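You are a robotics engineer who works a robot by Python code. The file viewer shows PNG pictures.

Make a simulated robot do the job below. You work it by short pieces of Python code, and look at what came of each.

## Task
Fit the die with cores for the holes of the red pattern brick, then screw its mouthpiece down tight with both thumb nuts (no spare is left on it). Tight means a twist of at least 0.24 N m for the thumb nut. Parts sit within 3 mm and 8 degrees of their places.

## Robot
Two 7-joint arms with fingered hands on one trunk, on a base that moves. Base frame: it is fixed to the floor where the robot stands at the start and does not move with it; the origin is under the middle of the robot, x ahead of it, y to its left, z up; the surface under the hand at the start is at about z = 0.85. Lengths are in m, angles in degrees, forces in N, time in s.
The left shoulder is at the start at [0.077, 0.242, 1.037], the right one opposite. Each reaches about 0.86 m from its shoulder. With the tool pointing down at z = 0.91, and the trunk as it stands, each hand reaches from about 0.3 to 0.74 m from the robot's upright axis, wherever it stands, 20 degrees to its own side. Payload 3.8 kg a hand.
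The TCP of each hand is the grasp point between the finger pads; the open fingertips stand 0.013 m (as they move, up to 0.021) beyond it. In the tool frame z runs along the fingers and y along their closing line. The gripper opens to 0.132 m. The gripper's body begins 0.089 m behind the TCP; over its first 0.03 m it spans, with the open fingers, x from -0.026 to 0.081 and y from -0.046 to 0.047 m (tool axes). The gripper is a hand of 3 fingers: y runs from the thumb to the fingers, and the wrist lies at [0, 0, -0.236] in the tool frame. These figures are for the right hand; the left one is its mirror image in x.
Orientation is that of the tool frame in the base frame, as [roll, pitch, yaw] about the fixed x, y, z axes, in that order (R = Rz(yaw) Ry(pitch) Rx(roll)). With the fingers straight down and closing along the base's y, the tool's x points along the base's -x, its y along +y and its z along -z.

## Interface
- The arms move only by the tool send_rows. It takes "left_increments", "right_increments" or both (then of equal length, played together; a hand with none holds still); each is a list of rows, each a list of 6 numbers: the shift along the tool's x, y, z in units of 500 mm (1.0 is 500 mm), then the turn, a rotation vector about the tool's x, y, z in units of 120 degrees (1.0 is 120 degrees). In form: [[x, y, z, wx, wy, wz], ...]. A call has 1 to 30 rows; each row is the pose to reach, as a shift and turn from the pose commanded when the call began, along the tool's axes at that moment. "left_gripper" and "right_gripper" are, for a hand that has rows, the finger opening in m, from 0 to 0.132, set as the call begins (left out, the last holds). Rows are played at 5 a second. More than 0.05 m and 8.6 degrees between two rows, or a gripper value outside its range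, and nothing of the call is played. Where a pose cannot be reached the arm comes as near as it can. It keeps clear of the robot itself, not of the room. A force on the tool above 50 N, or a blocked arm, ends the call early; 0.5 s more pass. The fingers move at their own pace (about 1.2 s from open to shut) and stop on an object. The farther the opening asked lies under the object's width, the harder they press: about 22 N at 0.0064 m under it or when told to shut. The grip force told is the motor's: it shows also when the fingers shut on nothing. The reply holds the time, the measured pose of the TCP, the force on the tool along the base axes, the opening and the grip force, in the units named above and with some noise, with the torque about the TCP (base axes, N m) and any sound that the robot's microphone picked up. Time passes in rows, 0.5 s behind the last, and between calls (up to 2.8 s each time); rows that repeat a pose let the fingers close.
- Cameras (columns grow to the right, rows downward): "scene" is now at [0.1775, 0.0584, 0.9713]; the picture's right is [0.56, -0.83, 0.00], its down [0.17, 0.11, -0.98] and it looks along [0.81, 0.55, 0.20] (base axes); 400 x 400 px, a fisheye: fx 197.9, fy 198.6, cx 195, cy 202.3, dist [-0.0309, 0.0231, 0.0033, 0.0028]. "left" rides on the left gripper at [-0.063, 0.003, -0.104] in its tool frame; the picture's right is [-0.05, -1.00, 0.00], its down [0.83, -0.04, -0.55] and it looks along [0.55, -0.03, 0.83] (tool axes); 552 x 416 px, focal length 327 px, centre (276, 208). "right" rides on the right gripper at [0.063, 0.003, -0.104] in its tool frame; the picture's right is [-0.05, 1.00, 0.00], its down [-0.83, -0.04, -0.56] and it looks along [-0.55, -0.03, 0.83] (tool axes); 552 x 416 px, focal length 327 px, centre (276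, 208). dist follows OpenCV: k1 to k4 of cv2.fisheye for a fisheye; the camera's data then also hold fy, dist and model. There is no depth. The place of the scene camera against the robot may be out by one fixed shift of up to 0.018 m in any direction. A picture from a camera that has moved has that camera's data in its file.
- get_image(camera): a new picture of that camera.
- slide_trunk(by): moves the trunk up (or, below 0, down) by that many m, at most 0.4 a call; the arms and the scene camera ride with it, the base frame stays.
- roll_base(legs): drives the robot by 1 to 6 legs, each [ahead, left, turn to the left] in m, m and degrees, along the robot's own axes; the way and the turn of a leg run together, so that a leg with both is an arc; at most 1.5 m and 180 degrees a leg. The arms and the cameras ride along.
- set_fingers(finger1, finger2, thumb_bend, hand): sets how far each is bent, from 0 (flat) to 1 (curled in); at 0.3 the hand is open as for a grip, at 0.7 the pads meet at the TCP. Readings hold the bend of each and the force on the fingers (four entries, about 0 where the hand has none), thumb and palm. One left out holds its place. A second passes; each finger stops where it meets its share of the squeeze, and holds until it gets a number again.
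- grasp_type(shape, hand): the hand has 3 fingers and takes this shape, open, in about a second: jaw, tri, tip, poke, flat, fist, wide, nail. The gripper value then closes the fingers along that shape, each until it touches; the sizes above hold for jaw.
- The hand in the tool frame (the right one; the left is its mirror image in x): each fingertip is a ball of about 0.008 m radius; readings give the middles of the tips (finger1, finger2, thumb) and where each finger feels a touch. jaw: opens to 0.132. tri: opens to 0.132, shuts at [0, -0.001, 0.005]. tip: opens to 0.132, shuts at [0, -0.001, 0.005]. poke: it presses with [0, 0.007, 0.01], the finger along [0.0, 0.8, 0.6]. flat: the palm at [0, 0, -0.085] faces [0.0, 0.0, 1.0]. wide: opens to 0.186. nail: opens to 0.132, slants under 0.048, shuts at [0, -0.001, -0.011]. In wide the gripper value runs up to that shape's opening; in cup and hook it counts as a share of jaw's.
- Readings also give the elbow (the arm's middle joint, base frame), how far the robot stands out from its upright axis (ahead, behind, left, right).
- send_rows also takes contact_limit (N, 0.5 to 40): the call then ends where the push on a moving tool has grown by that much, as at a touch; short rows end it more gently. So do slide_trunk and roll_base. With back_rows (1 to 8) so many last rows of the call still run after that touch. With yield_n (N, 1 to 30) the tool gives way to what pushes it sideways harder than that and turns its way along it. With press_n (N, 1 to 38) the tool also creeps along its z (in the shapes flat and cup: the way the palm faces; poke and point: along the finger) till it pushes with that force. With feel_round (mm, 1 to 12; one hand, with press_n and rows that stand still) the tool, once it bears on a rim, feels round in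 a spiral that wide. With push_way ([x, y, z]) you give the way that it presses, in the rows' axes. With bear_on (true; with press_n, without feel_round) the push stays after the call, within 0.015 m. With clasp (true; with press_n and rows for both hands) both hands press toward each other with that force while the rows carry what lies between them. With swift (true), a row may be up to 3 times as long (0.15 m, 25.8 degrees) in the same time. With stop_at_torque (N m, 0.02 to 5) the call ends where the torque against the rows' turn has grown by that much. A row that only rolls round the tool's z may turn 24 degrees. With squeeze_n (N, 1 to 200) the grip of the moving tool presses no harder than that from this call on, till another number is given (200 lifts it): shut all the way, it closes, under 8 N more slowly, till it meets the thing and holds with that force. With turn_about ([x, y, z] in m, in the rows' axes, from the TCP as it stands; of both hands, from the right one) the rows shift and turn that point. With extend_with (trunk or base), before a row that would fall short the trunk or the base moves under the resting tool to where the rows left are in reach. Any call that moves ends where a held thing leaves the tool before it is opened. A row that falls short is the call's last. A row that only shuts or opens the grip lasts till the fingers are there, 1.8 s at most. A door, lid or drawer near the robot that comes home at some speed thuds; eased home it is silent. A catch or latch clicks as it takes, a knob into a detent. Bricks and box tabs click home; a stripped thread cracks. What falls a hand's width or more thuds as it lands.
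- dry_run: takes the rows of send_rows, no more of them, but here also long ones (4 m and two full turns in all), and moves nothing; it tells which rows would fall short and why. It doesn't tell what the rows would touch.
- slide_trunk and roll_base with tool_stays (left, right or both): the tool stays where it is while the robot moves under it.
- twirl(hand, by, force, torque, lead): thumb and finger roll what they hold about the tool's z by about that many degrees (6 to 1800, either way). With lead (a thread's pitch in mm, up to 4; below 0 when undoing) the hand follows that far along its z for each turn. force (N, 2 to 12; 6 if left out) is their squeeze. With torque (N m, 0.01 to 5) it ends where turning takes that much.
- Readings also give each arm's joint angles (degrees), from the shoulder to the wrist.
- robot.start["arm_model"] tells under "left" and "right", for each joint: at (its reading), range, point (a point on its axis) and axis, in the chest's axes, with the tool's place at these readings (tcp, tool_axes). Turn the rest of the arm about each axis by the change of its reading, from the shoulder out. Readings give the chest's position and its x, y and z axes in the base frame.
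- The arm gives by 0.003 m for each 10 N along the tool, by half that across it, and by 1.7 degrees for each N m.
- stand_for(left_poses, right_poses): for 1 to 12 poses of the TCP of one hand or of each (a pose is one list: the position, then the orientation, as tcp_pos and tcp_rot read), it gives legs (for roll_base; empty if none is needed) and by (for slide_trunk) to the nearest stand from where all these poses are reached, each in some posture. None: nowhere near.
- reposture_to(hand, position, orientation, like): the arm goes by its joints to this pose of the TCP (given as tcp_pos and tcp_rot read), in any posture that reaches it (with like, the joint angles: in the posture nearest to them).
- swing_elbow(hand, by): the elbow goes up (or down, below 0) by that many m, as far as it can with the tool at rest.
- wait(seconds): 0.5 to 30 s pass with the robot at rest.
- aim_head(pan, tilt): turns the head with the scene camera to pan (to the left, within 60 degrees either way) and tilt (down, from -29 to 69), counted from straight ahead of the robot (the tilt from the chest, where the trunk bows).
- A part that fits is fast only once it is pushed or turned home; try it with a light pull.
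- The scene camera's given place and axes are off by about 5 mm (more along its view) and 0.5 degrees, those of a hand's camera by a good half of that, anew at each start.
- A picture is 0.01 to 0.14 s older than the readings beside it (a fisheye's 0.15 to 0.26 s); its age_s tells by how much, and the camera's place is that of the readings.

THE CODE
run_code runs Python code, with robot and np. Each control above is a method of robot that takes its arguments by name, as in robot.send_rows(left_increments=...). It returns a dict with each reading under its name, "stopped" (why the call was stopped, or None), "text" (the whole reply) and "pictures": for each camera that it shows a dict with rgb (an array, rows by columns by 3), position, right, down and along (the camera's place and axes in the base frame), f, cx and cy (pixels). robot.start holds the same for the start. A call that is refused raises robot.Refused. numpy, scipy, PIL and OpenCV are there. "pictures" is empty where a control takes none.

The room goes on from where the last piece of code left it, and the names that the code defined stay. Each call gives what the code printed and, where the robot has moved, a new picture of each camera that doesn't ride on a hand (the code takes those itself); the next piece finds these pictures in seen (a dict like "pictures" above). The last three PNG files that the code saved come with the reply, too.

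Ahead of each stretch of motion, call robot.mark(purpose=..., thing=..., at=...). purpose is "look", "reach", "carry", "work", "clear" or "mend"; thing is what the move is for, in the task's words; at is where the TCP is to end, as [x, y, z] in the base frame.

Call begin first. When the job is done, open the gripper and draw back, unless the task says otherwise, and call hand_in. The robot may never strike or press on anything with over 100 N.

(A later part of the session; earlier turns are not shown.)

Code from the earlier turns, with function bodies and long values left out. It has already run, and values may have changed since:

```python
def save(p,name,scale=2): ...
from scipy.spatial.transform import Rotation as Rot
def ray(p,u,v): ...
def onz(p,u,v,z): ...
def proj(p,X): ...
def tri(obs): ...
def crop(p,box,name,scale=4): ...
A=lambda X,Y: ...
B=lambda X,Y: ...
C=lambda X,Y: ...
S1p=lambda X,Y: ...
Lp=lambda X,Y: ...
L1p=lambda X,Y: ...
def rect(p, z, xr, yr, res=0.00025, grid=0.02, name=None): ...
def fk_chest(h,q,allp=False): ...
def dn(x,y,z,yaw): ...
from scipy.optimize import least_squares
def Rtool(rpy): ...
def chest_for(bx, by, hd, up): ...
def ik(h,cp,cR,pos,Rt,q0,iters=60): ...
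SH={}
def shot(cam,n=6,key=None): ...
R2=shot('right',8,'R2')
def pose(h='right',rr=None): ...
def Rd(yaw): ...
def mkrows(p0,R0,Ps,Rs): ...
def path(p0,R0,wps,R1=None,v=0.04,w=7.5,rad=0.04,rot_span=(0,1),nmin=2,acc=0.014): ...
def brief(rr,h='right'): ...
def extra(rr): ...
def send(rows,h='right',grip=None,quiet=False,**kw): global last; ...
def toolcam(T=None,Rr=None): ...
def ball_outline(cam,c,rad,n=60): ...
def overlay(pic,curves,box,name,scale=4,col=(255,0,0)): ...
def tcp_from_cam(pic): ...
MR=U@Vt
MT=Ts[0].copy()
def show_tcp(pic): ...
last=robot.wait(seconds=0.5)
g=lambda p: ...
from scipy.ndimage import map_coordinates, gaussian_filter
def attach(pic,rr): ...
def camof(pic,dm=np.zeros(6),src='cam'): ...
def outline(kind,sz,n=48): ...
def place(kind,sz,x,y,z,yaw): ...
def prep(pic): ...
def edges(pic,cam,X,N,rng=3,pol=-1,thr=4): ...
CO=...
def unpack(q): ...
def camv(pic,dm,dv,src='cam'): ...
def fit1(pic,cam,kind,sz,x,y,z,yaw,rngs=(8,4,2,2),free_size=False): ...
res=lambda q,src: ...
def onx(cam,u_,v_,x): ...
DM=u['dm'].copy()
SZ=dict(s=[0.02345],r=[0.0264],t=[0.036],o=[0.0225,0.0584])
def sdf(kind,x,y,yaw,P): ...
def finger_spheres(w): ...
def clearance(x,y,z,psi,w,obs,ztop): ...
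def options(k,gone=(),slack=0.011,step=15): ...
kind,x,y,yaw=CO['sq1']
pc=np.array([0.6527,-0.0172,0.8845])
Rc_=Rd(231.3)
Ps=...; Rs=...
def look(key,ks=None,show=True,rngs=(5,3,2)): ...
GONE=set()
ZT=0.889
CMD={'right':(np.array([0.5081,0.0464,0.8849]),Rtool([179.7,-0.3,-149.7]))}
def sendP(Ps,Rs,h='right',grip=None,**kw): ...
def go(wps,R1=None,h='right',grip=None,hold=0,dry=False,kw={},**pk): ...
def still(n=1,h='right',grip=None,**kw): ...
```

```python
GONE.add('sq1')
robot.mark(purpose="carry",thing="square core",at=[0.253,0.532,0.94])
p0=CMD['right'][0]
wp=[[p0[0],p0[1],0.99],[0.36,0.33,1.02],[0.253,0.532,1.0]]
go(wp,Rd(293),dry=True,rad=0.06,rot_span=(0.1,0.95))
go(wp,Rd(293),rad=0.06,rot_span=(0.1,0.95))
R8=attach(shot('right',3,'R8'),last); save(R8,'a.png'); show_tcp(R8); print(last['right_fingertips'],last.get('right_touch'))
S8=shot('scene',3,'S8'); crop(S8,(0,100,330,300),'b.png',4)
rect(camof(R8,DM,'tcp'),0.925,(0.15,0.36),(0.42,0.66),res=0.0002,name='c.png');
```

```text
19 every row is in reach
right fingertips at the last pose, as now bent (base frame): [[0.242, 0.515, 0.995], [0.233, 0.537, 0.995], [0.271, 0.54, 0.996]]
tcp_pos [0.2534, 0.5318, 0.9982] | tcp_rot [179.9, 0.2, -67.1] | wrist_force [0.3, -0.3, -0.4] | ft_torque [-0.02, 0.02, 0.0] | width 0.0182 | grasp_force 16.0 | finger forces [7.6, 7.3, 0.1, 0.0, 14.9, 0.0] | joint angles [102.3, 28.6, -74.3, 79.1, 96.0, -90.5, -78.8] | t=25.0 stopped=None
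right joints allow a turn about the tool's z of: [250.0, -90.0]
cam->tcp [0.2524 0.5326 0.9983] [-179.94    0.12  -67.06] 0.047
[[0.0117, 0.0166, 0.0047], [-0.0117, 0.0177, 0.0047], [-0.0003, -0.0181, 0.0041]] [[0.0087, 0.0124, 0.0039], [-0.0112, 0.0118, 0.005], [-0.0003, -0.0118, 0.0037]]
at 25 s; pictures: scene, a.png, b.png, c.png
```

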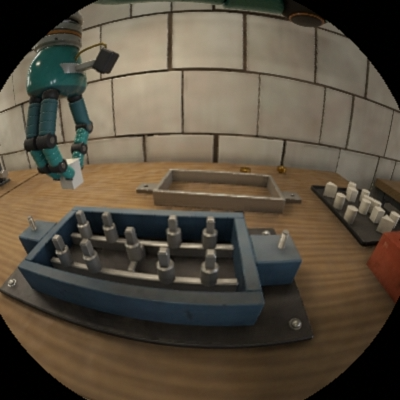

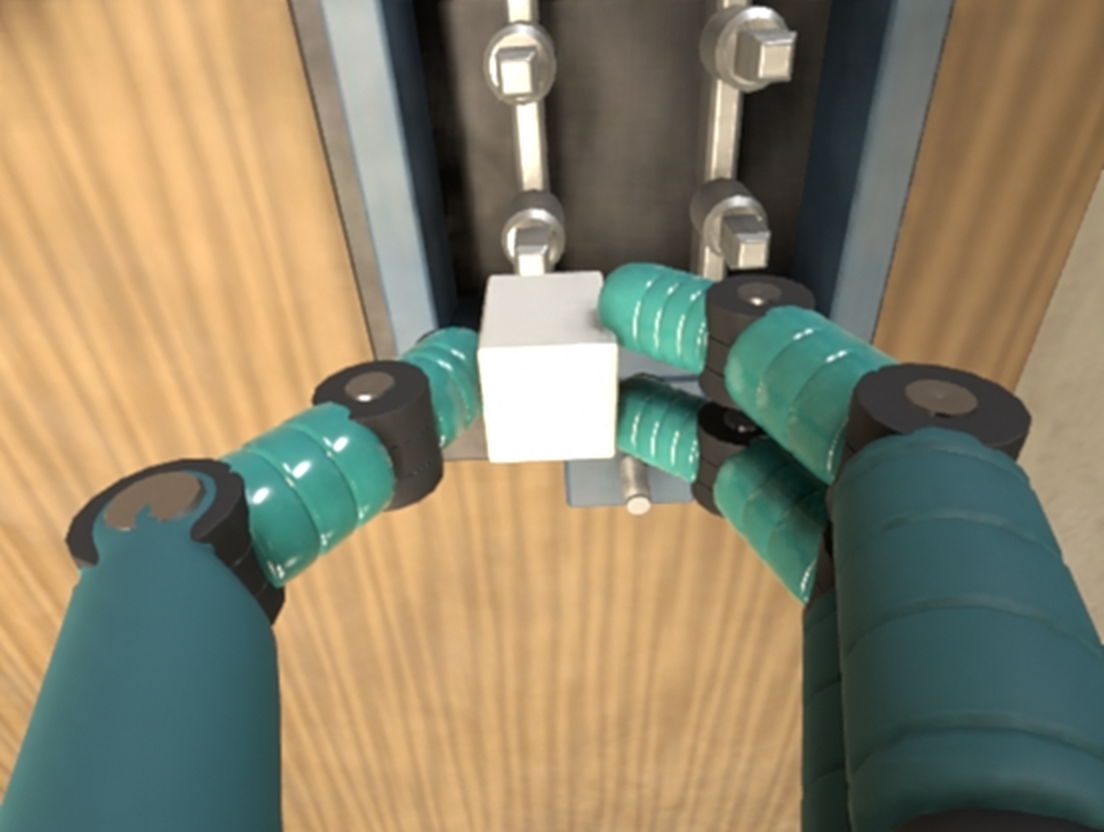

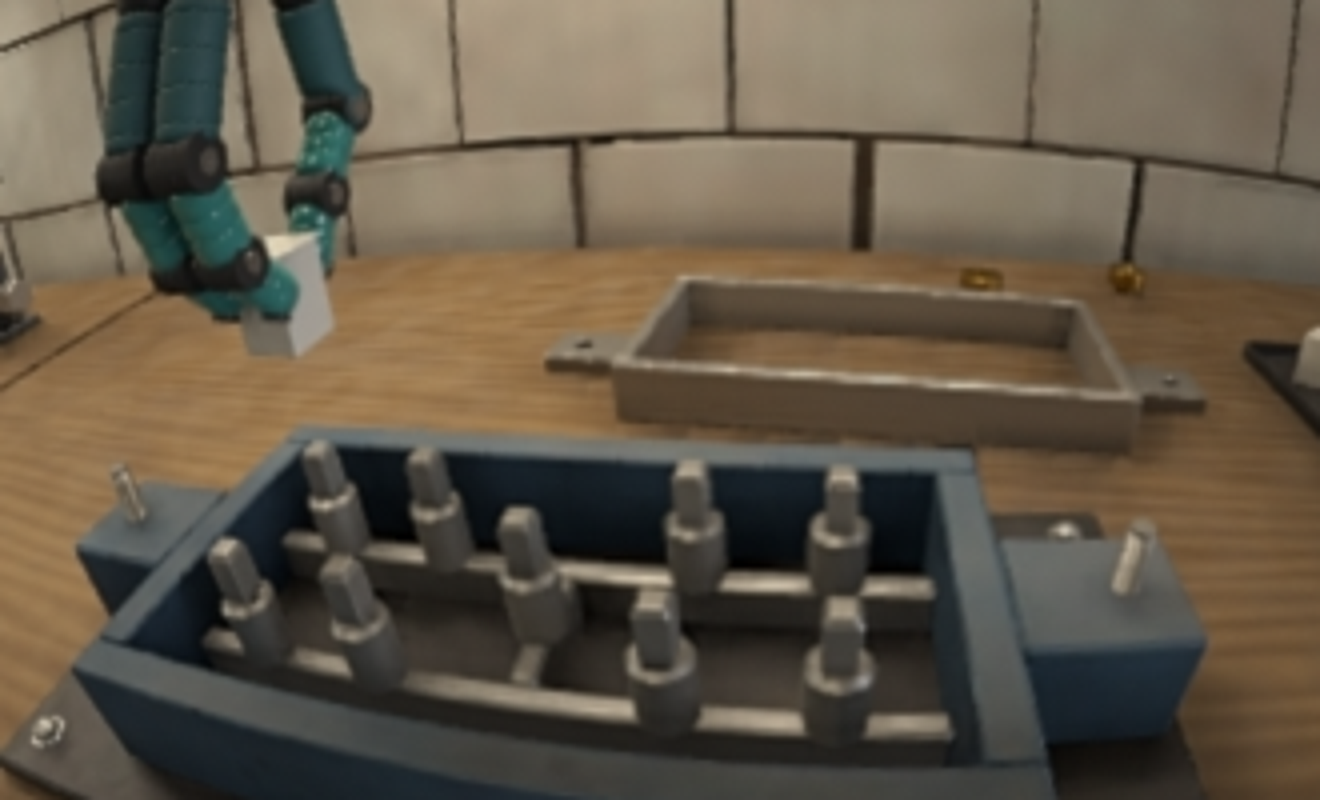

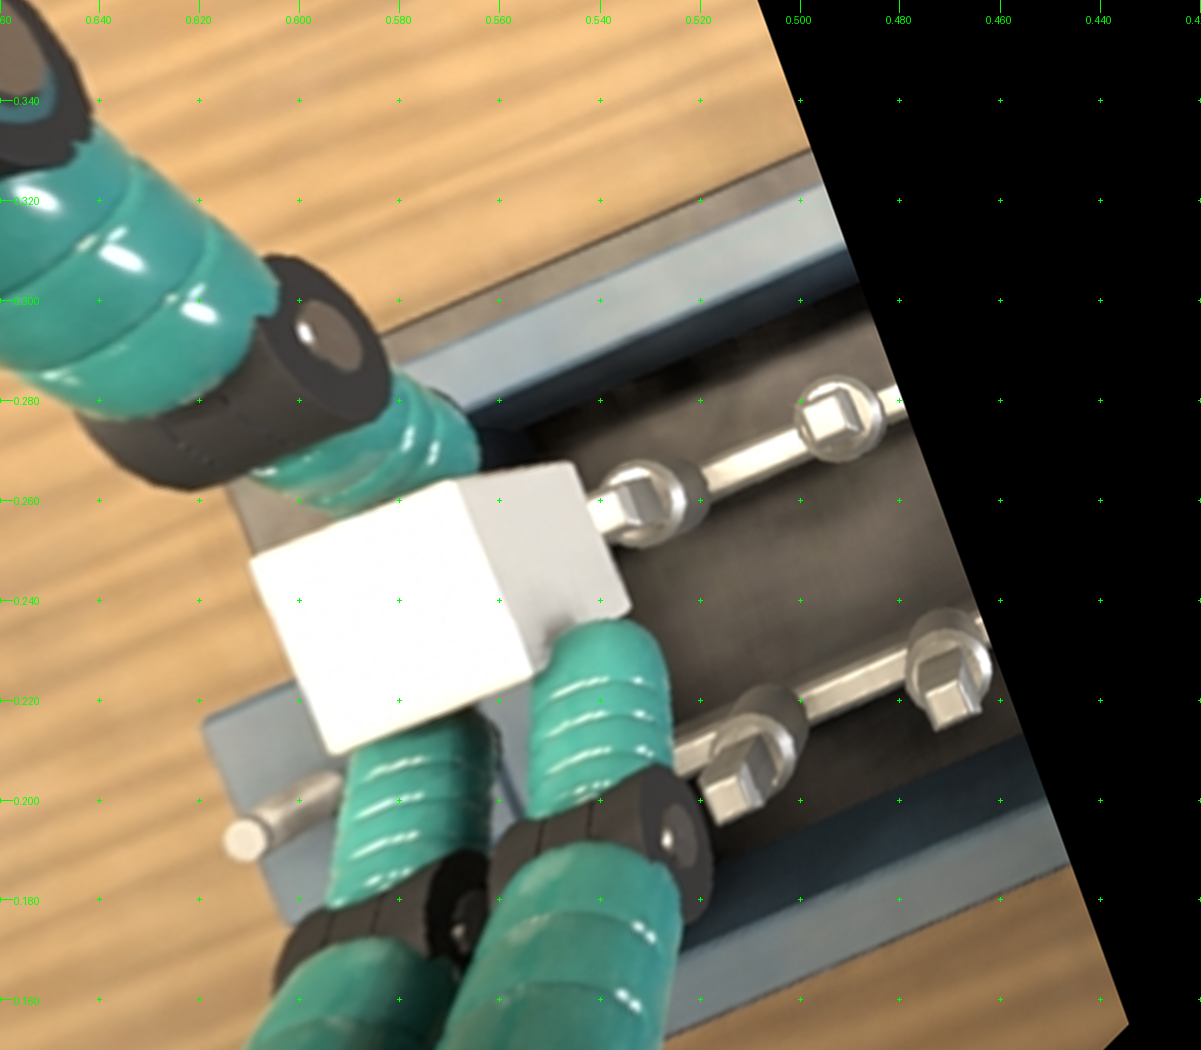

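```python
crop(R8,(230,0,410,150),'a.png',8)
crop(R8,(225,105,345,265),'b.png',8)
crop(R2,(140,0,410,115),'c.png',6)
```

```text
at 25 s; pictures: a.png, b.png, c.png
```

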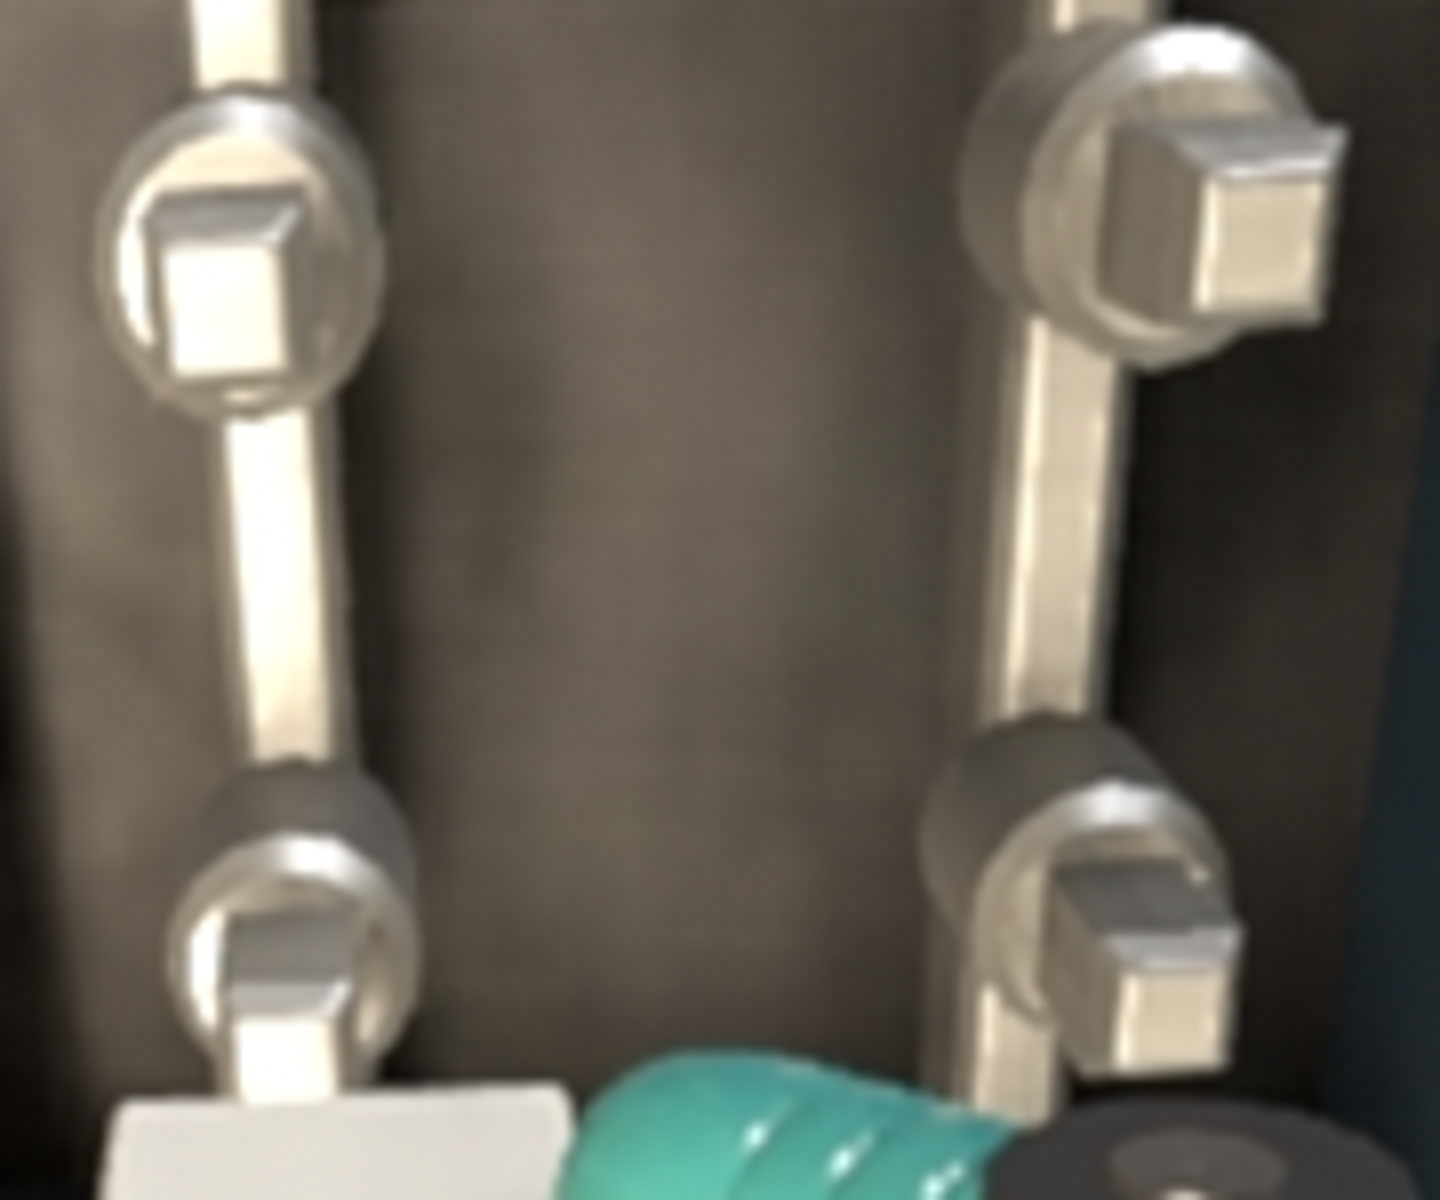

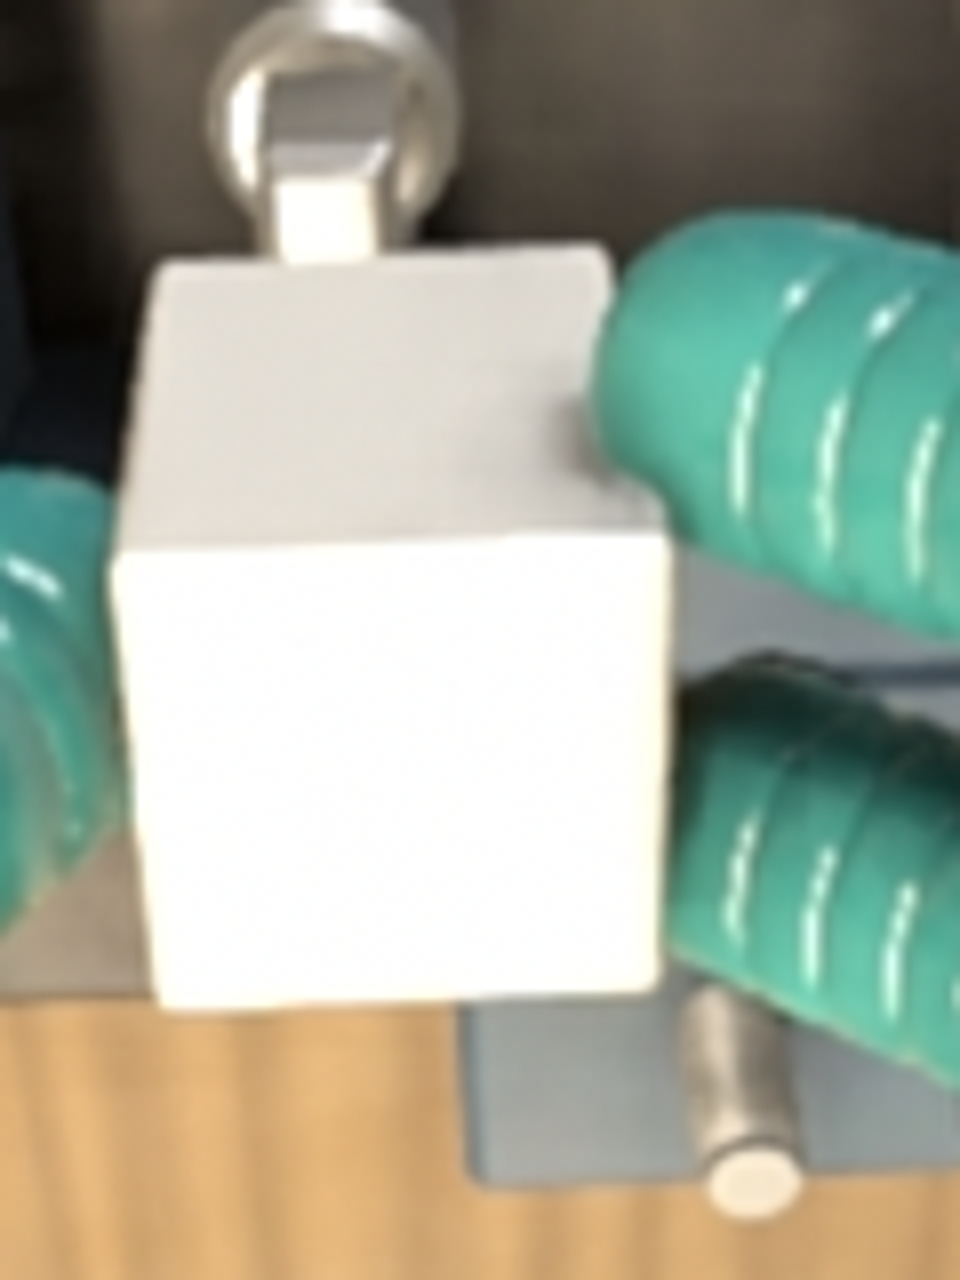

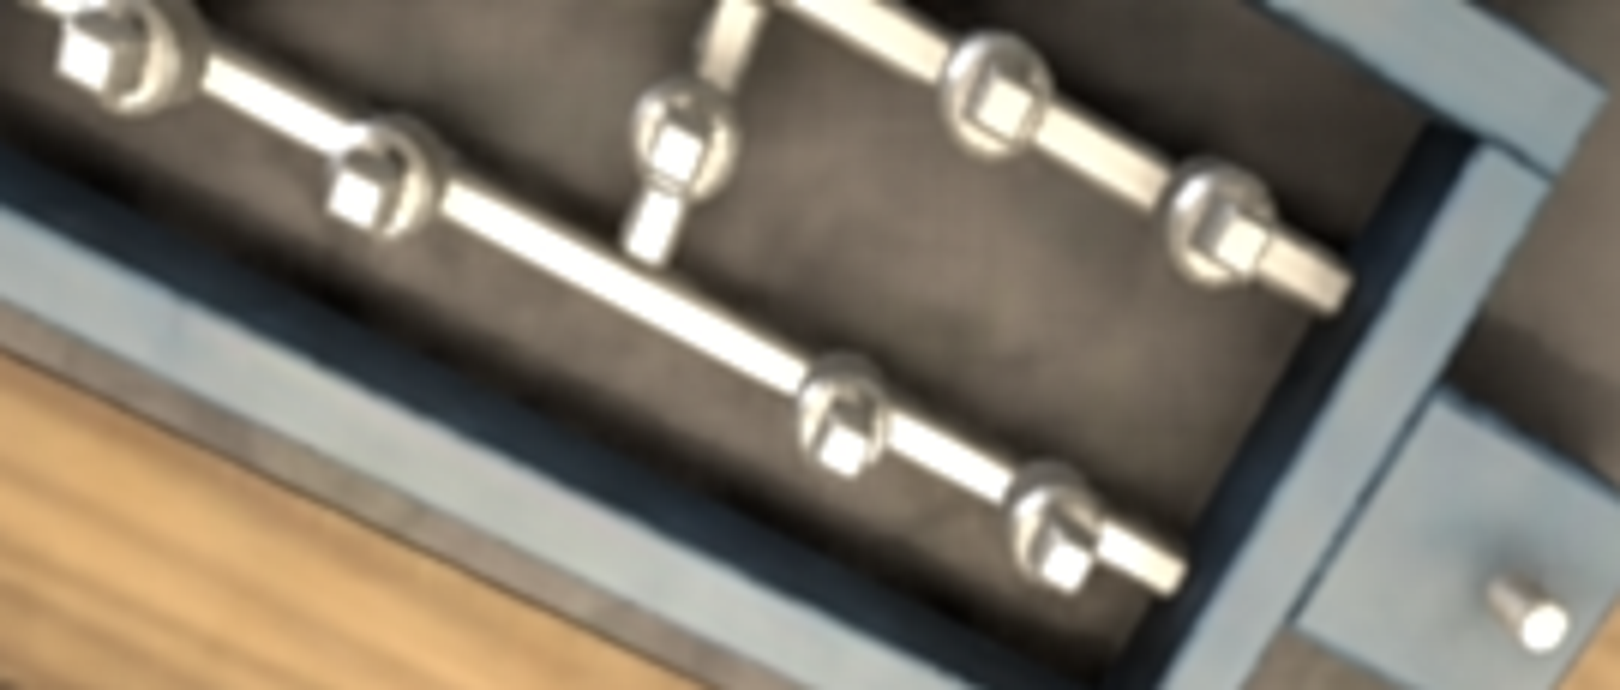

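```python
PO=[]
for k,(X,Y) in dict(fL1=(226,309),nL1=(1264,243),nL2=(1175,1019),fL2=(286,1069)).items(): PO.append(('R8',k,230+X/8,Y/8))
PO.append(('R8','stL',225+754/8,105+1183/8))
for k,(X,Y) in dict(fR2=(84,62),fR1=(354,200),c=(675,156),fL1=(845,451),fL2=(1066,565),nL1=(1006,104),nL2=(1241,241),stL=(1543,626)).items(): PO.append(('R2',k,140+X/6,Y/6))
def pegpos(d,k):
    cx,cy,yaw,a,b1,b2,z,bs,zs=d[:9]
    if k=='c': l=(0,0,z)
    elif k[:2]=='st': l=(0,bs if k[2]=='L' else -bs,zs)
    else: l=(a if k[0]=='f' else -a,(b1 if k[2]=='1' else b2)*(1 if k[1]=='L' else -1),z)
    c,s=np.cos(np.radians(yaw)),np.sin(np.radians(yaw))
    return np.array([cx+c*l[0]-s*l[1],cy+s*l[0]+c*l[1],l[2]])
def fitdie(src='tcp'):
    vs=sorted(set(o[0] for o in PO))
    def f(q):
        dm=DM+q[9:15]; dv=q[15:].reshape(-1,6); cams={v:camv(SH[v],dm,dv[i],src) for i,v in enumerate(vs)}
        return np.r_[np.concatenate([(proj(cams[v],pegpos(q,k))[0]-[a,b])/0.3 for v,k,a,b in PO]),q[9:12]/0.0006,q[12:15]/0.002,(dv[:,:3]/0.0012).ravel(),(dv[:,3:]/0.002).ravel()]
    o=least_squares(f,np.r_[0.265,0.437,23,0.029,0.046,0.093,0.925,0.18,0.925,np.zeros(6+6*len(vs))],x_scale='jac')
    cov=np.linalg.inv(o.jac.T@o.jac)
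    print(src,'cost',o.cost,'die',o.x[:9],'\n sd',np.sqrt(np.diag(cov))[:9],'\n dm',o.x[9:15]); 
    for i,v in enumerate(vs): print(' ',v,o.x[15+6*i:21+6*i])
    return o.x[:9]
fitdie('cam'); DIE=fitdie('tcp')
for v,k,a,b in PO:
    if v=='R8': print(k,onz(camof(SH[v],DM,'tcp'),a,b,pegpos(DIE,k)[2]),pegpos(DIE,k))
# core in hand from corners
TC=toolcam(MT+DM[:3],Rot.from_rotvec(DM[3:]).as_matrix()@MR)
cor=np.array([(115,555),(667,533),(660,993),(163,1010),(160,260),(605,243)])/8+[225,105]
cen=cor.mean(0); cor=cor-0.45*np.sign(cor-cen)*np.array([[1,0],[1,0],[1,1],[1,1],[1,1],[1,1]])
for w,H in [(0.0238,0.034),(0.0238,0.036),(0.0235,0.035),(0.024,0.035)]:
    Pm=np.array([[1,-1,0],[1,1,0],[-1,1,0],[-1,-1,0],[1,-1,1],[1,1,1]])*[w/2,w/2,H]
    o=least_squares(lambda q:(proj(TC,Rot.from_rotvec(q[3:]).apply(Pm)+q[:3])-cor).ravel(),[0,0,-0.005,0,0,0])
    print(w,H,o.x[:3],np.degrees(o.x[3:]),o.cost,'bottom',Rot.from_rotvec(o.x[3:]).apply([0,0,H])+o.x[:3])
```

```text
cam cost 5.060244373415793 die [ 0.265   0.4382 23.4181  0.0314  0.0483  0.0966  0.9237  0.1857  0.9273] 
 sd [0.0012 0.0012 0.1519 0.0003 0.0004 0.0008 0.0027 0.0017 0.0027] 
 dm [-0.0001  0.0003 -0.     -0.0009 -0.0005 -0.0001]
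  R2 [ 0.0004  0.001   0.0003  0.0014 -0.0003 -0.0014]
  R8 [-0.0004 -0.001  -0.0003 -0.0008 -0.      0.0015]
tcp cost 4.32122381425809 die [ 0.266   0.4386 23.4137  0.0312  0.048   0.0961  0.9246  0.1846  0.9284] 
 sd [0.0012 0.0012 0.152  0.0003 0.0004 0.0008 0.0027 0.0017 0.0027] 
 dm [-0.0002  0.0001  0.     -0.0002 -0.0005  0.0001]
  R2 [ 0.0007  0.0002  0.0002  0.0006 -0.0005 -0.0016]
  R8 [-0.0007 -0.0002 -0.0002 -0.0004  0.0001  0.0015]
fL1 [0.2764 0.4951 0.9246] [0.2755 0.4951 0.9246]
nL1 [0.2191 0.4705 0.9246] [0.2183 0.4703 0.9246]
nL2 [0.2    0.5146 0.9246] [0.1992 0.5144 0.9246]
fL2 [0.2573 0.5394 0.9246] [0.2564 0.5392 0.9246]
stL [0.1937 0.6083 0.9284] [0.1926 0.608  0.9284]
0.0238 0.034 [-0.0017 -0.0007 -0.0046] [ 1.1557 -0.7596  0.9769] 1.4891628511117323 bottom [-0.0021 -0.0014  0.0294]
0.0238 0.036 [-0.0019 -0.0007 -0.0042] [ 1.1841 -1.7968  0.9718] 0.7073539659040955 bottom [-0.003  -0.0015  0.0317]
0.0235 0.035 [-0.001  -0.0007 -0.0056] [ 1.1766 -1.5178  0.9732] 0.8296372207510401 bottom [-0.002  -0.0014  0.0294]
0.024 0.035 [-0.0023 -0.0008 -0.0036] [ 1.1662 -1.136   0.9751] 1.1011696122897063 bottom [-0.003  -0.0015  0.0314]
at 25 s; pictures: none, as the robot has not moved
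```

```python
foot=np.array([-0.0022,-0.0014,0.030]); peg=np.array([0.2573,0.5394,0.9246]); Rt=Rd(294.3)
tgt=peg-Rt@foot; print(tgt)
robot.mark(purpose="carry",thing="square core",at=[float(tgt[0]),float(tgt[1]),0.94])
go([tgt+[0,0,0.02],tgt+[0,0,0.007]],Rt,v=0.02,rad=0.015,acc=0.008)
p,Rm=pose(); print('foot-peg mm',(p+Rm@foot-peg)*1000)
R9=attach(shot('right',2,'R9'),last); show_tcp(R9); cam=camof(R9,DM,'tcp')
overlay(R9,[proj(cam,np.array([pegpos(DIE,k)+[0.0009,0.0001,0] for k in ['fL1','nL1','nL2','fL2','stL']]))],(180,0,480,300),'a.png',4)
S9=shot('scene',3,'S9'); crop(S9,(30,160,150,280),'b.png',8)
```

```text
[0.2569 0.5368 0.9546]
tcp_pos [0.2567, 0.5395, 0.9607] | tcp_rot [179.9, 0.1, -65.9] | wrist_force [0.6, -0.1, -0.5] | ft_torque [0.03, 0.0, 0.02] | width 0.0182 | grasp_force 16.2 | finger forces [7.6, 7.2, 0.1, 0.0, 15.0, 0.1] | joint angles [99.0, 26.8, -75.8, 76.9, 93.0, -87.8, -81.5] | t=26.3 stopped=None
right joints allow a turn about the tool's z of: [250.0, -90.0]
foot-peg mm [-0.2895  2.7063  6.1015]
cam->tcp [0.2566 0.5393 0.9599] [179.91   0.11 -65.84] 0.044
at 26 s; pictures: scene, a.png, b.png
```

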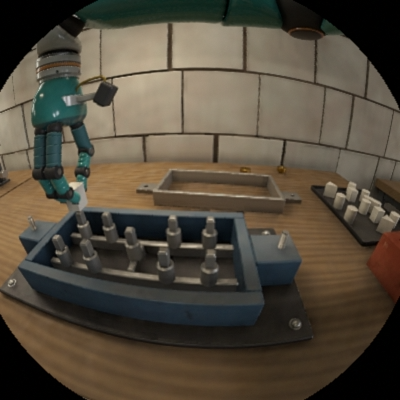

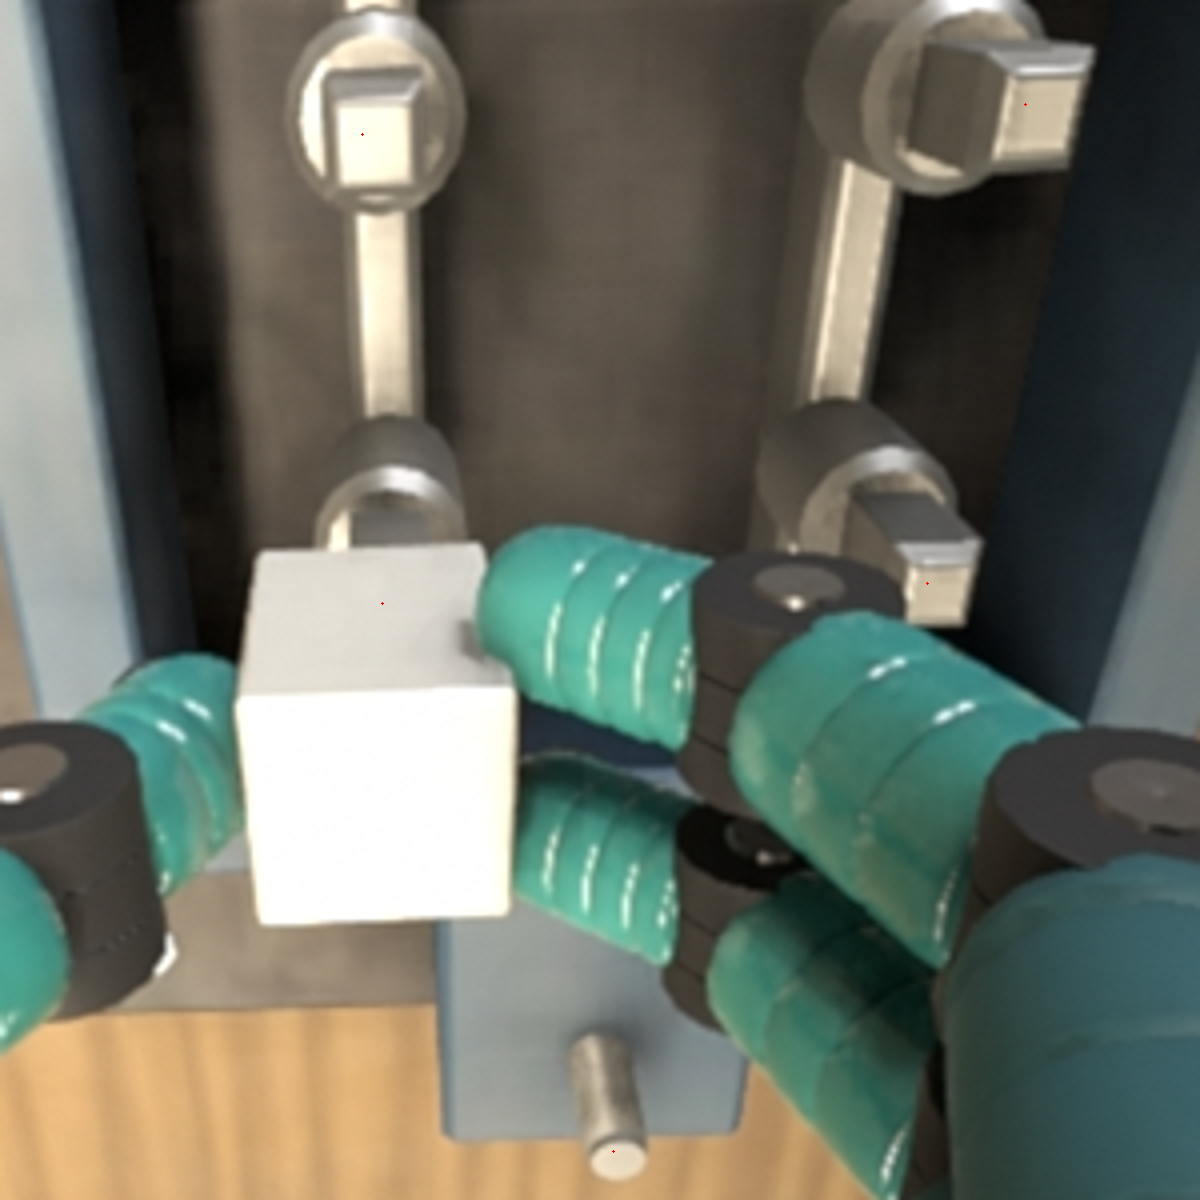

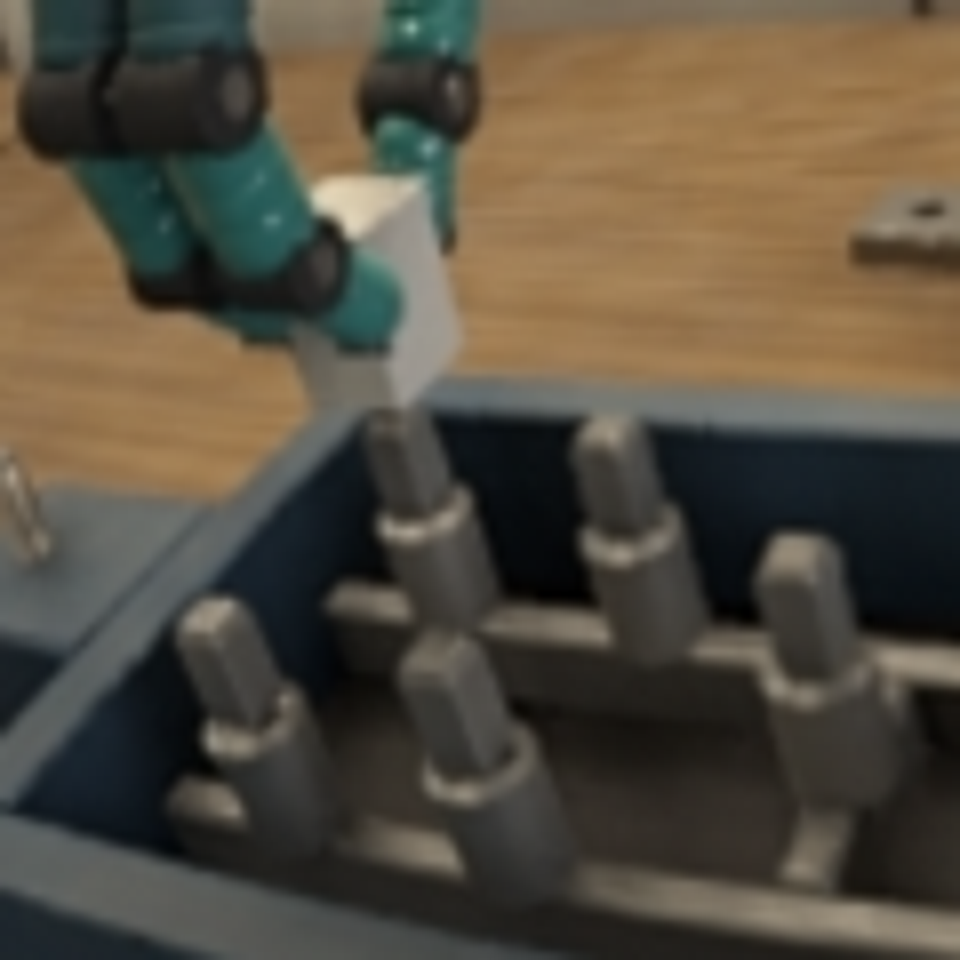

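```python
PEGS=['fR2','fR1','fL1','fL2','nR2','nR1','nL1','nL2','c']
DIE[3:6]=[0.0312,0.048,0.096]
def pegedges(d,k,w=0.0066):
    c=pegpos(d,k); P,N=outline('s',[w],24); a=np.radians(d[2]); M=np.array([[np.cos(a),-np.sin(a)],[np.sin(a),np.cos(a)]])
    return np.c_[P@M.T+c[:2],np.full(len(P),c[2])],np.c_[N@M.T,np.zeros(len(P))]
def locate(pic,ks,srch=0.004,show='a.png',box=None,d0=None,mask=None):
    cam=camof(pic,DM,'tcp'); prep(pic); d=(DIE if d0 is None else d0).copy(); H,W=pic['g'].shape
    X=np.concatenate([pegedges(d,k)[0] for k in ks]); N=np.concatenate([pegedges(d,k)[1] for k in ks])
    best=(-1e9,)
    for dx in np.arange(-srch,srch+1e-9,0.0003):
        for dy in np.arange(-srch,srch+1e-9,0.0003):
            a=proj(cam,X-N*0.0007+[dx,dy,0])-0.5; b=proj(cam,X+N*0.0008+[dx,dy,0])-0.5
            v=map_coordinates(pic['g'],[a[:,1],a[:,0]],order=1,mode='nearest')-map_coordinates(pic['g'],[b[:,1],b[:,0]],order=1,mode='nearest')
            s=np.sum(np.sign(v)*np.sqrt(np.abs(v)))
            if s>best[0]: best=(s,dx,dy)
    d[:2]+=best[1:]; dref=d.copy(); w=0.0068
    cen=np.mean([pegpos(d,k) for k in ks],0)
    def dd(q):
        e=dref.copy(); a=np.radians(q[3]); M=np.array([[np.cos(a),-np.sin(a)],[np.sin(a),np.cos(a)]])
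        e[:2]=cen[:2]+M@(dref[:2]-cen[:2])+q[:2]; e[6]+=q[2]; e[8]+=q[2]; e[2]+=q[3]; return e
    q=np.array([0,0,0,0,w])
    for rg in (2,1.5):
        X,N=[np.concatenate(t) for t in zip(*[pegedges(dd(q),k,q[4]) for k in ks])]
        E,n,ok=edges(pic,cam,X,N,rg)
        f=lambda q:np.r_[np.sum((proj(cam,np.concatenate([pegedges(dd(q),k,q[4])[0] for k in ks]))-E)*n,1)[ok]/1.2,q[2]/0.001,q[3]/0.25]
        o=least_squares(f,q,loss='soft_l1',f_scale=0.5,x_scale=[1e-3,1e-3,1e-3,0.3,1e-3]); q=o.x
    d=dd(q); print('die',d[[0,1,2,6]],'w %.4f rms %.2f n %d/%d'%(q[4],1.2*np.sqrt(np.mean(o.fun[:-2]**2)),ok.sum(),len(ok)))
    if show: overlay(pic,[proj(cam,pegedges(d,k,q[4])[0]) for k in PEGS],box or (120,0,480,300),show,3)
    return d
d8=locate(R8,['fL1','nL1','nL2'],show='b.png'); d9=locate(R9,['fL1','nL1','nL2'])
for d,pic in ((d8,R8),(d9,R9)):
    cam=camof(pic,DM,'tcp'); Rm=tcp_from_cam(pic)[1]
    print(pegpos(d,'fL2'),'foot-peg',(pic['tp']+Rm@foot-pegpos(d,'fL2'))*1000)
```

```text
die [ 0.267   0.4387 23.3735  0.9246] w 0.0073 rms 0.59 n 64/72
die [ 0.2652  0.4402 23.5383  0.925 ] w 0.0072 rms 0.54 n 56/72
[0.2576 0.5392 0.9246] foot-peg [-3.7264 -4.7457 43.5794]
[0.2554 0.5406 0.925 ] foot-peg [1.5831 1.4782 5.6552]
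at 26 s; pictures: b.png, a.png
```

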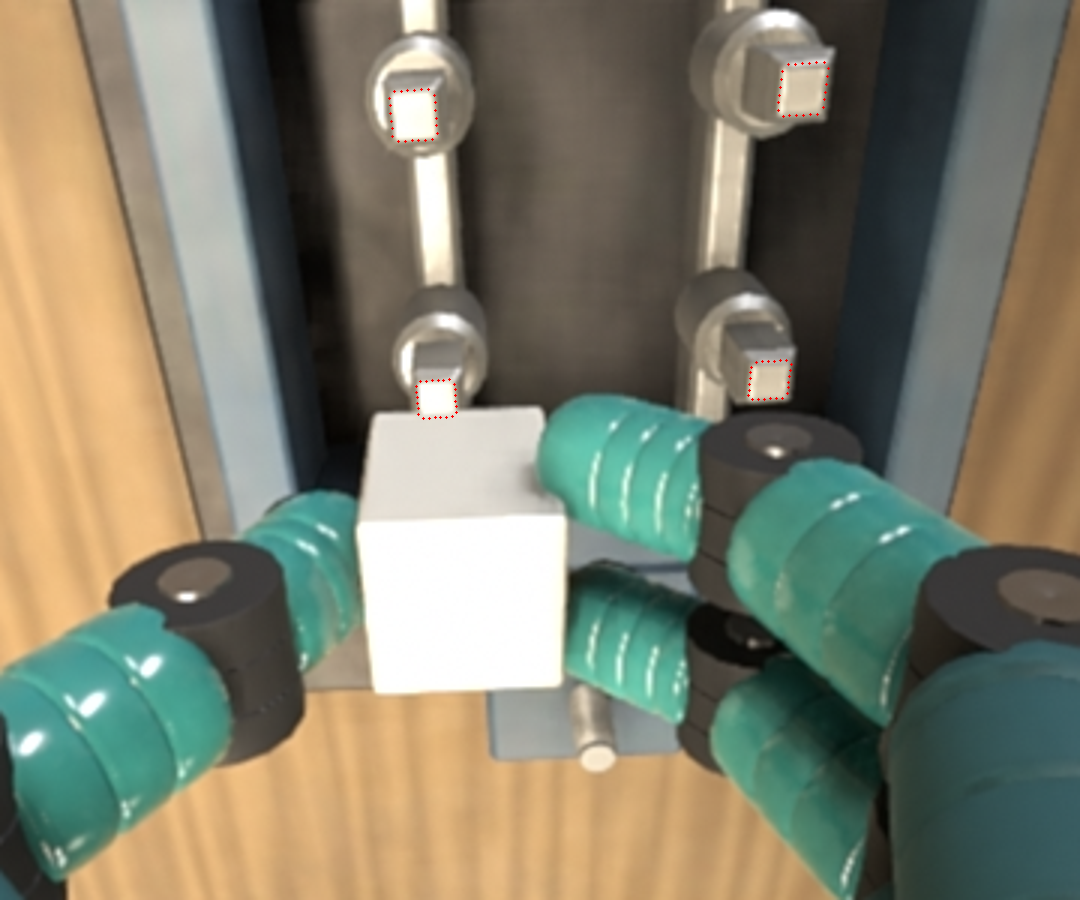

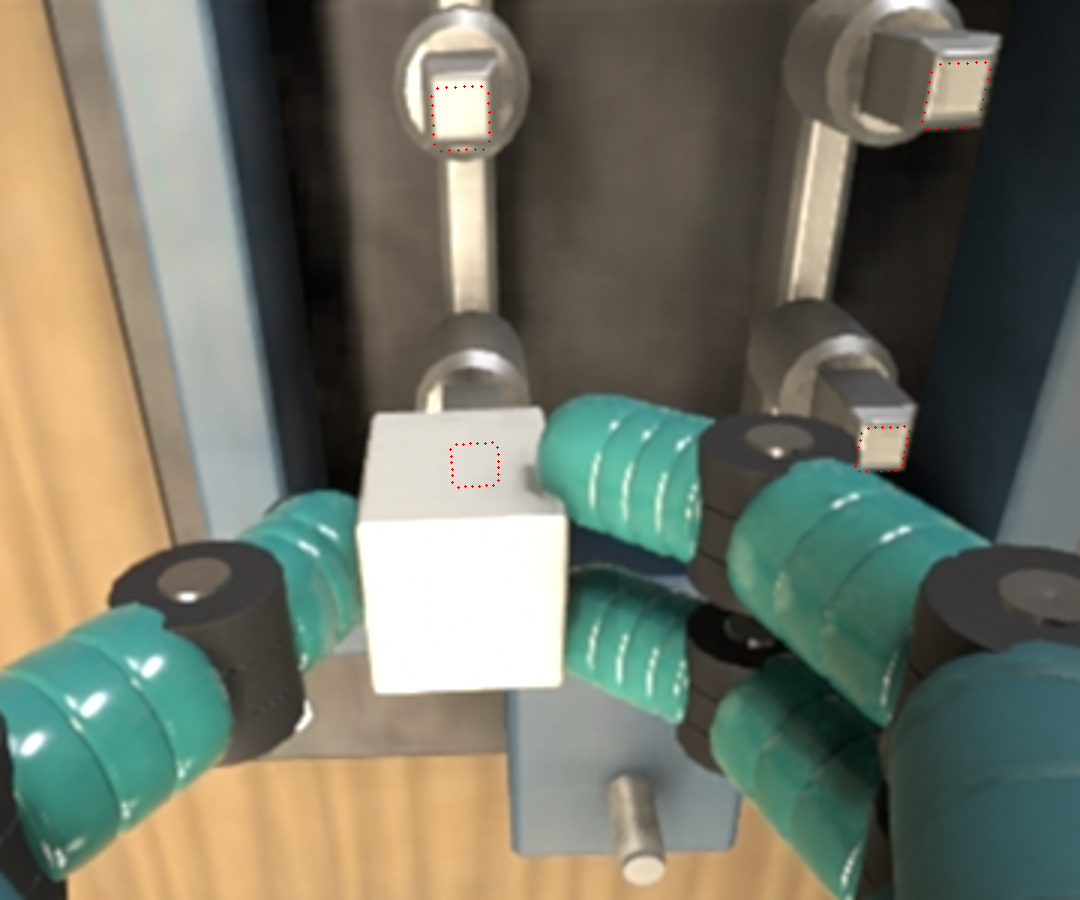

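```python
p0,R0=CMD['right']
t1=p0+[-0.0014,-0.0020,-0.002]
Ps=[t1,t1+[0,0,-0.003]]+[t1+[0,0,-0.003-0.004*i] for i in range(1,6)]
sendP(Ps,[R0]*len(Ps),contact_limit=4)
print('cmd',Ps[-1]); print(last['right_fingertips'],last.get('right_touch'))
R10=attach(shot('right',2,'R10'),last); show_tcp(R10)
d=locate(R10,['fL1'],d0=d9); print(pegpos(d,'fL2'),'foot-peg',(R10['tp']+tcp_from_cam(R10)[1]@foot-pegpos(d,'fL2'))*1000)
S10=shot('scene',3,'S10'); crop(S10,(30,160,150,280),'b.png',8)
```

```text
tcp_pos [0.2564, 0.5362, 0.9372] | tcp_rot [179.9, 0.2, -65.9] | wrist_force [-0.6, 3.1, 1.5] | ft_torque [0.04, 0.03, 0.0] | width 0.0182 | grasp_force 16.0 | finger forces [7.6, 7.5, 0.0, 0.0, 15.7, 0.0] | joint angles [96.8, 26.5, -76.7, 77.8, 91.1, -86.0, -80.9] | t=28.1 stopped=None
right joints allow a turn about the tool's z of: [250.0, -90.0]
cmd [0.2555 0.5348 0.9366]
[[0.0117, 0.0166, 0.0047], [-0.0117, 0.0168, 0.0051], [-0.0003, -0.0181, 0.0041]] [[0.0097, 0.0114, 0.0052], [-0.0114, 0.012, 0.0051], [-0.0006, -0.0113, 0.0035]]
cam->tcp [0.2562 0.5378 0.9359] [179.97   0.22 -65.91] 0.04
die [ 0.2662  0.4381 23.5411  0.925 ] w 0.0071 rms 0.48 n 24/24
[0.2565 0.5386 0.925 ] foot-peg [  0.262    0.2902 -17.8392]
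at 28 s; pictures: scene, a.png, b.png
```

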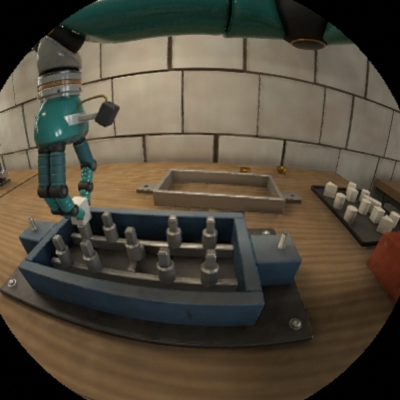

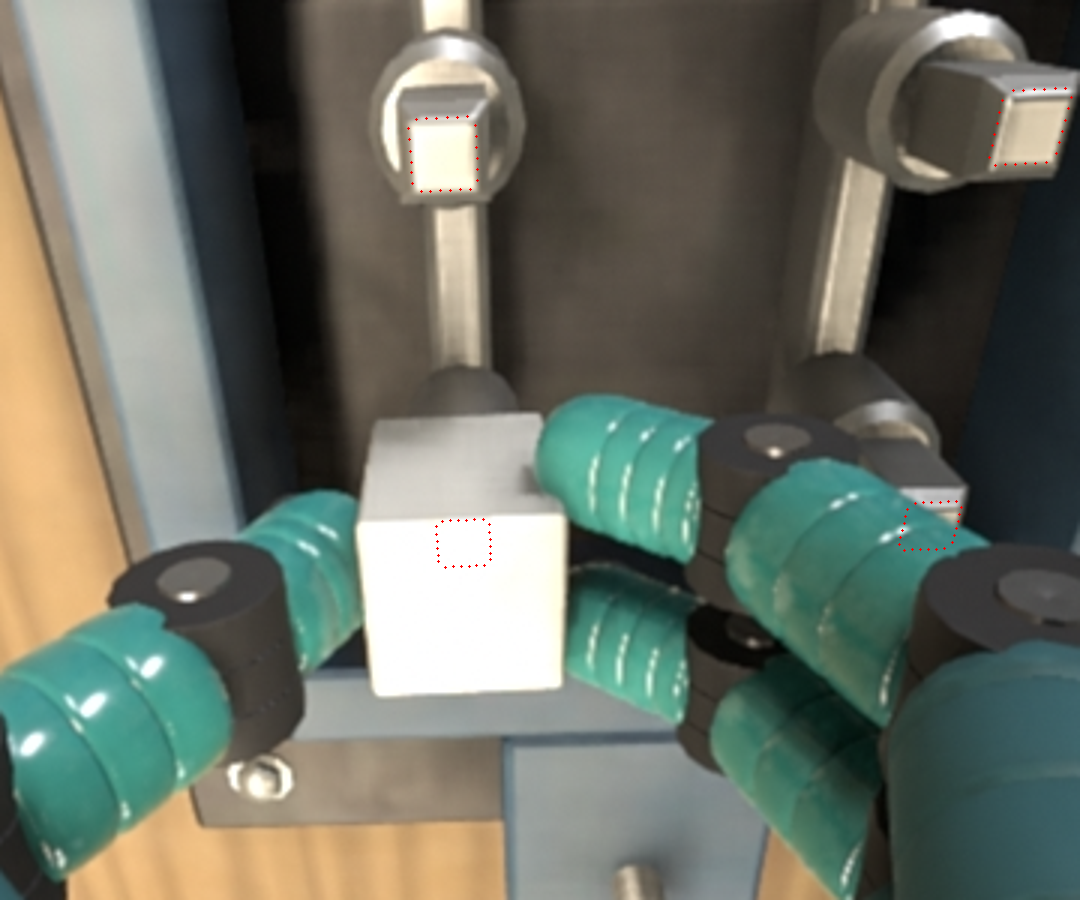

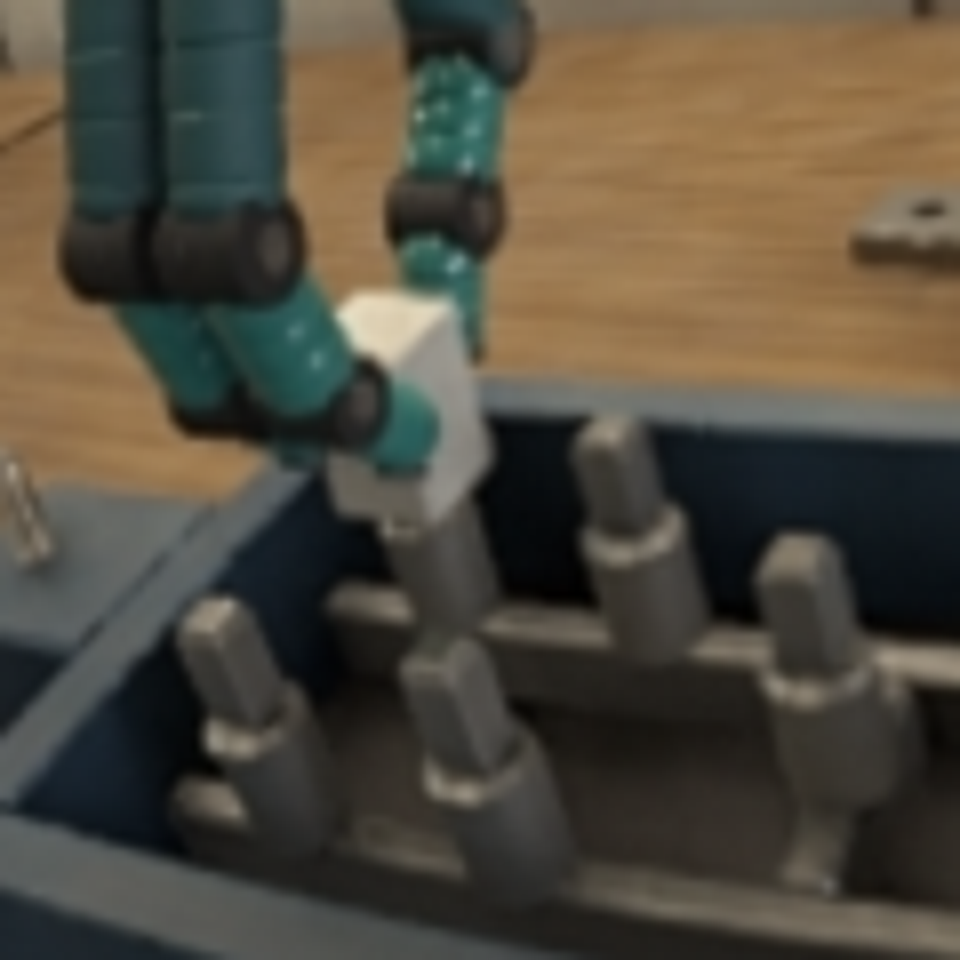

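```python
robot.mark(purpose="work",thing="square core (seat on its peg)",at=[0.2564,0.5365,0.934])
p0,R0=CMD['right']; t1=p0+[0,0.0006,0]
Ps=[t1+[0,0,-0.002*i] for i in range(1,6)]
sendP(Ps,[R0]*len(Ps),contact_limit=6)
print(last['right_fingertips'],last.get('right_touch'))
R11=attach(shot('right',2,'R11'),last); show_tcp(R11)
d=locate(R11,['fL1'],d0=d9); print(pegpos(d,'fL2'),'foot-peg',(R11['tp']+tcp_from_cam(R11)[1]@foot-pegpos(d,'fL2'))*1000)
S10=shot('scene',3,'S11'); crop(S10,(30,160,150,280),'b.png',8)
```

```text
tcp_pos [0.256, 0.537, 0.9344] | tcp_rot [179.9, 0.1, -65.9] | wrist_force [-0.4, 0.9, 1.6] | ft_torque [-0.01, 0.03, -0.01] | width 0.019 | grasp_force 15.9 | finger forces [8.9, 7.7, 0.0, 0.0, 17.4, 0.0] | joint angles [96.6, 26.2, -76.7, 77.5, 90.9, -86.0, -81.0] | t=29.4 stopped=stopped in row 4 (right hand): the force on the tool changed by as much as was asked; the commanded pose now lies on the row's line, as far along as the tool got
right joints allow a turn about the tool's z of: [250.0, -90.0] stopped in row 4 (right hand): the force on the tool changed by as much as was asked; the commanded pose now lies on the row's line, as far along as the tool got
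[[0.0117, 0.0166, 0.0047], [-0.0117, 0.0168, 0.0051], [-0.0003, -0.0181, 0.0041]] [[0.0095, 0.0117, 0.0052], [-0.0114, 0.0112, 0.0049], [0.0002, -0.012, 0.0038]]
cam->tcp [0.2557 0.5382 0.9333] [179.98   0.01 -65.96] 0.021
die [ 0.266   0.4387 23.5327  0.925 ] w 0.0067 rms 0.45 n 20/24
[0.2562 0.5392 0.925 ] foot-peg [  0.1431   0.4107 -20.6469]
at 29 s; pictures: scene, a.png, b.png
```

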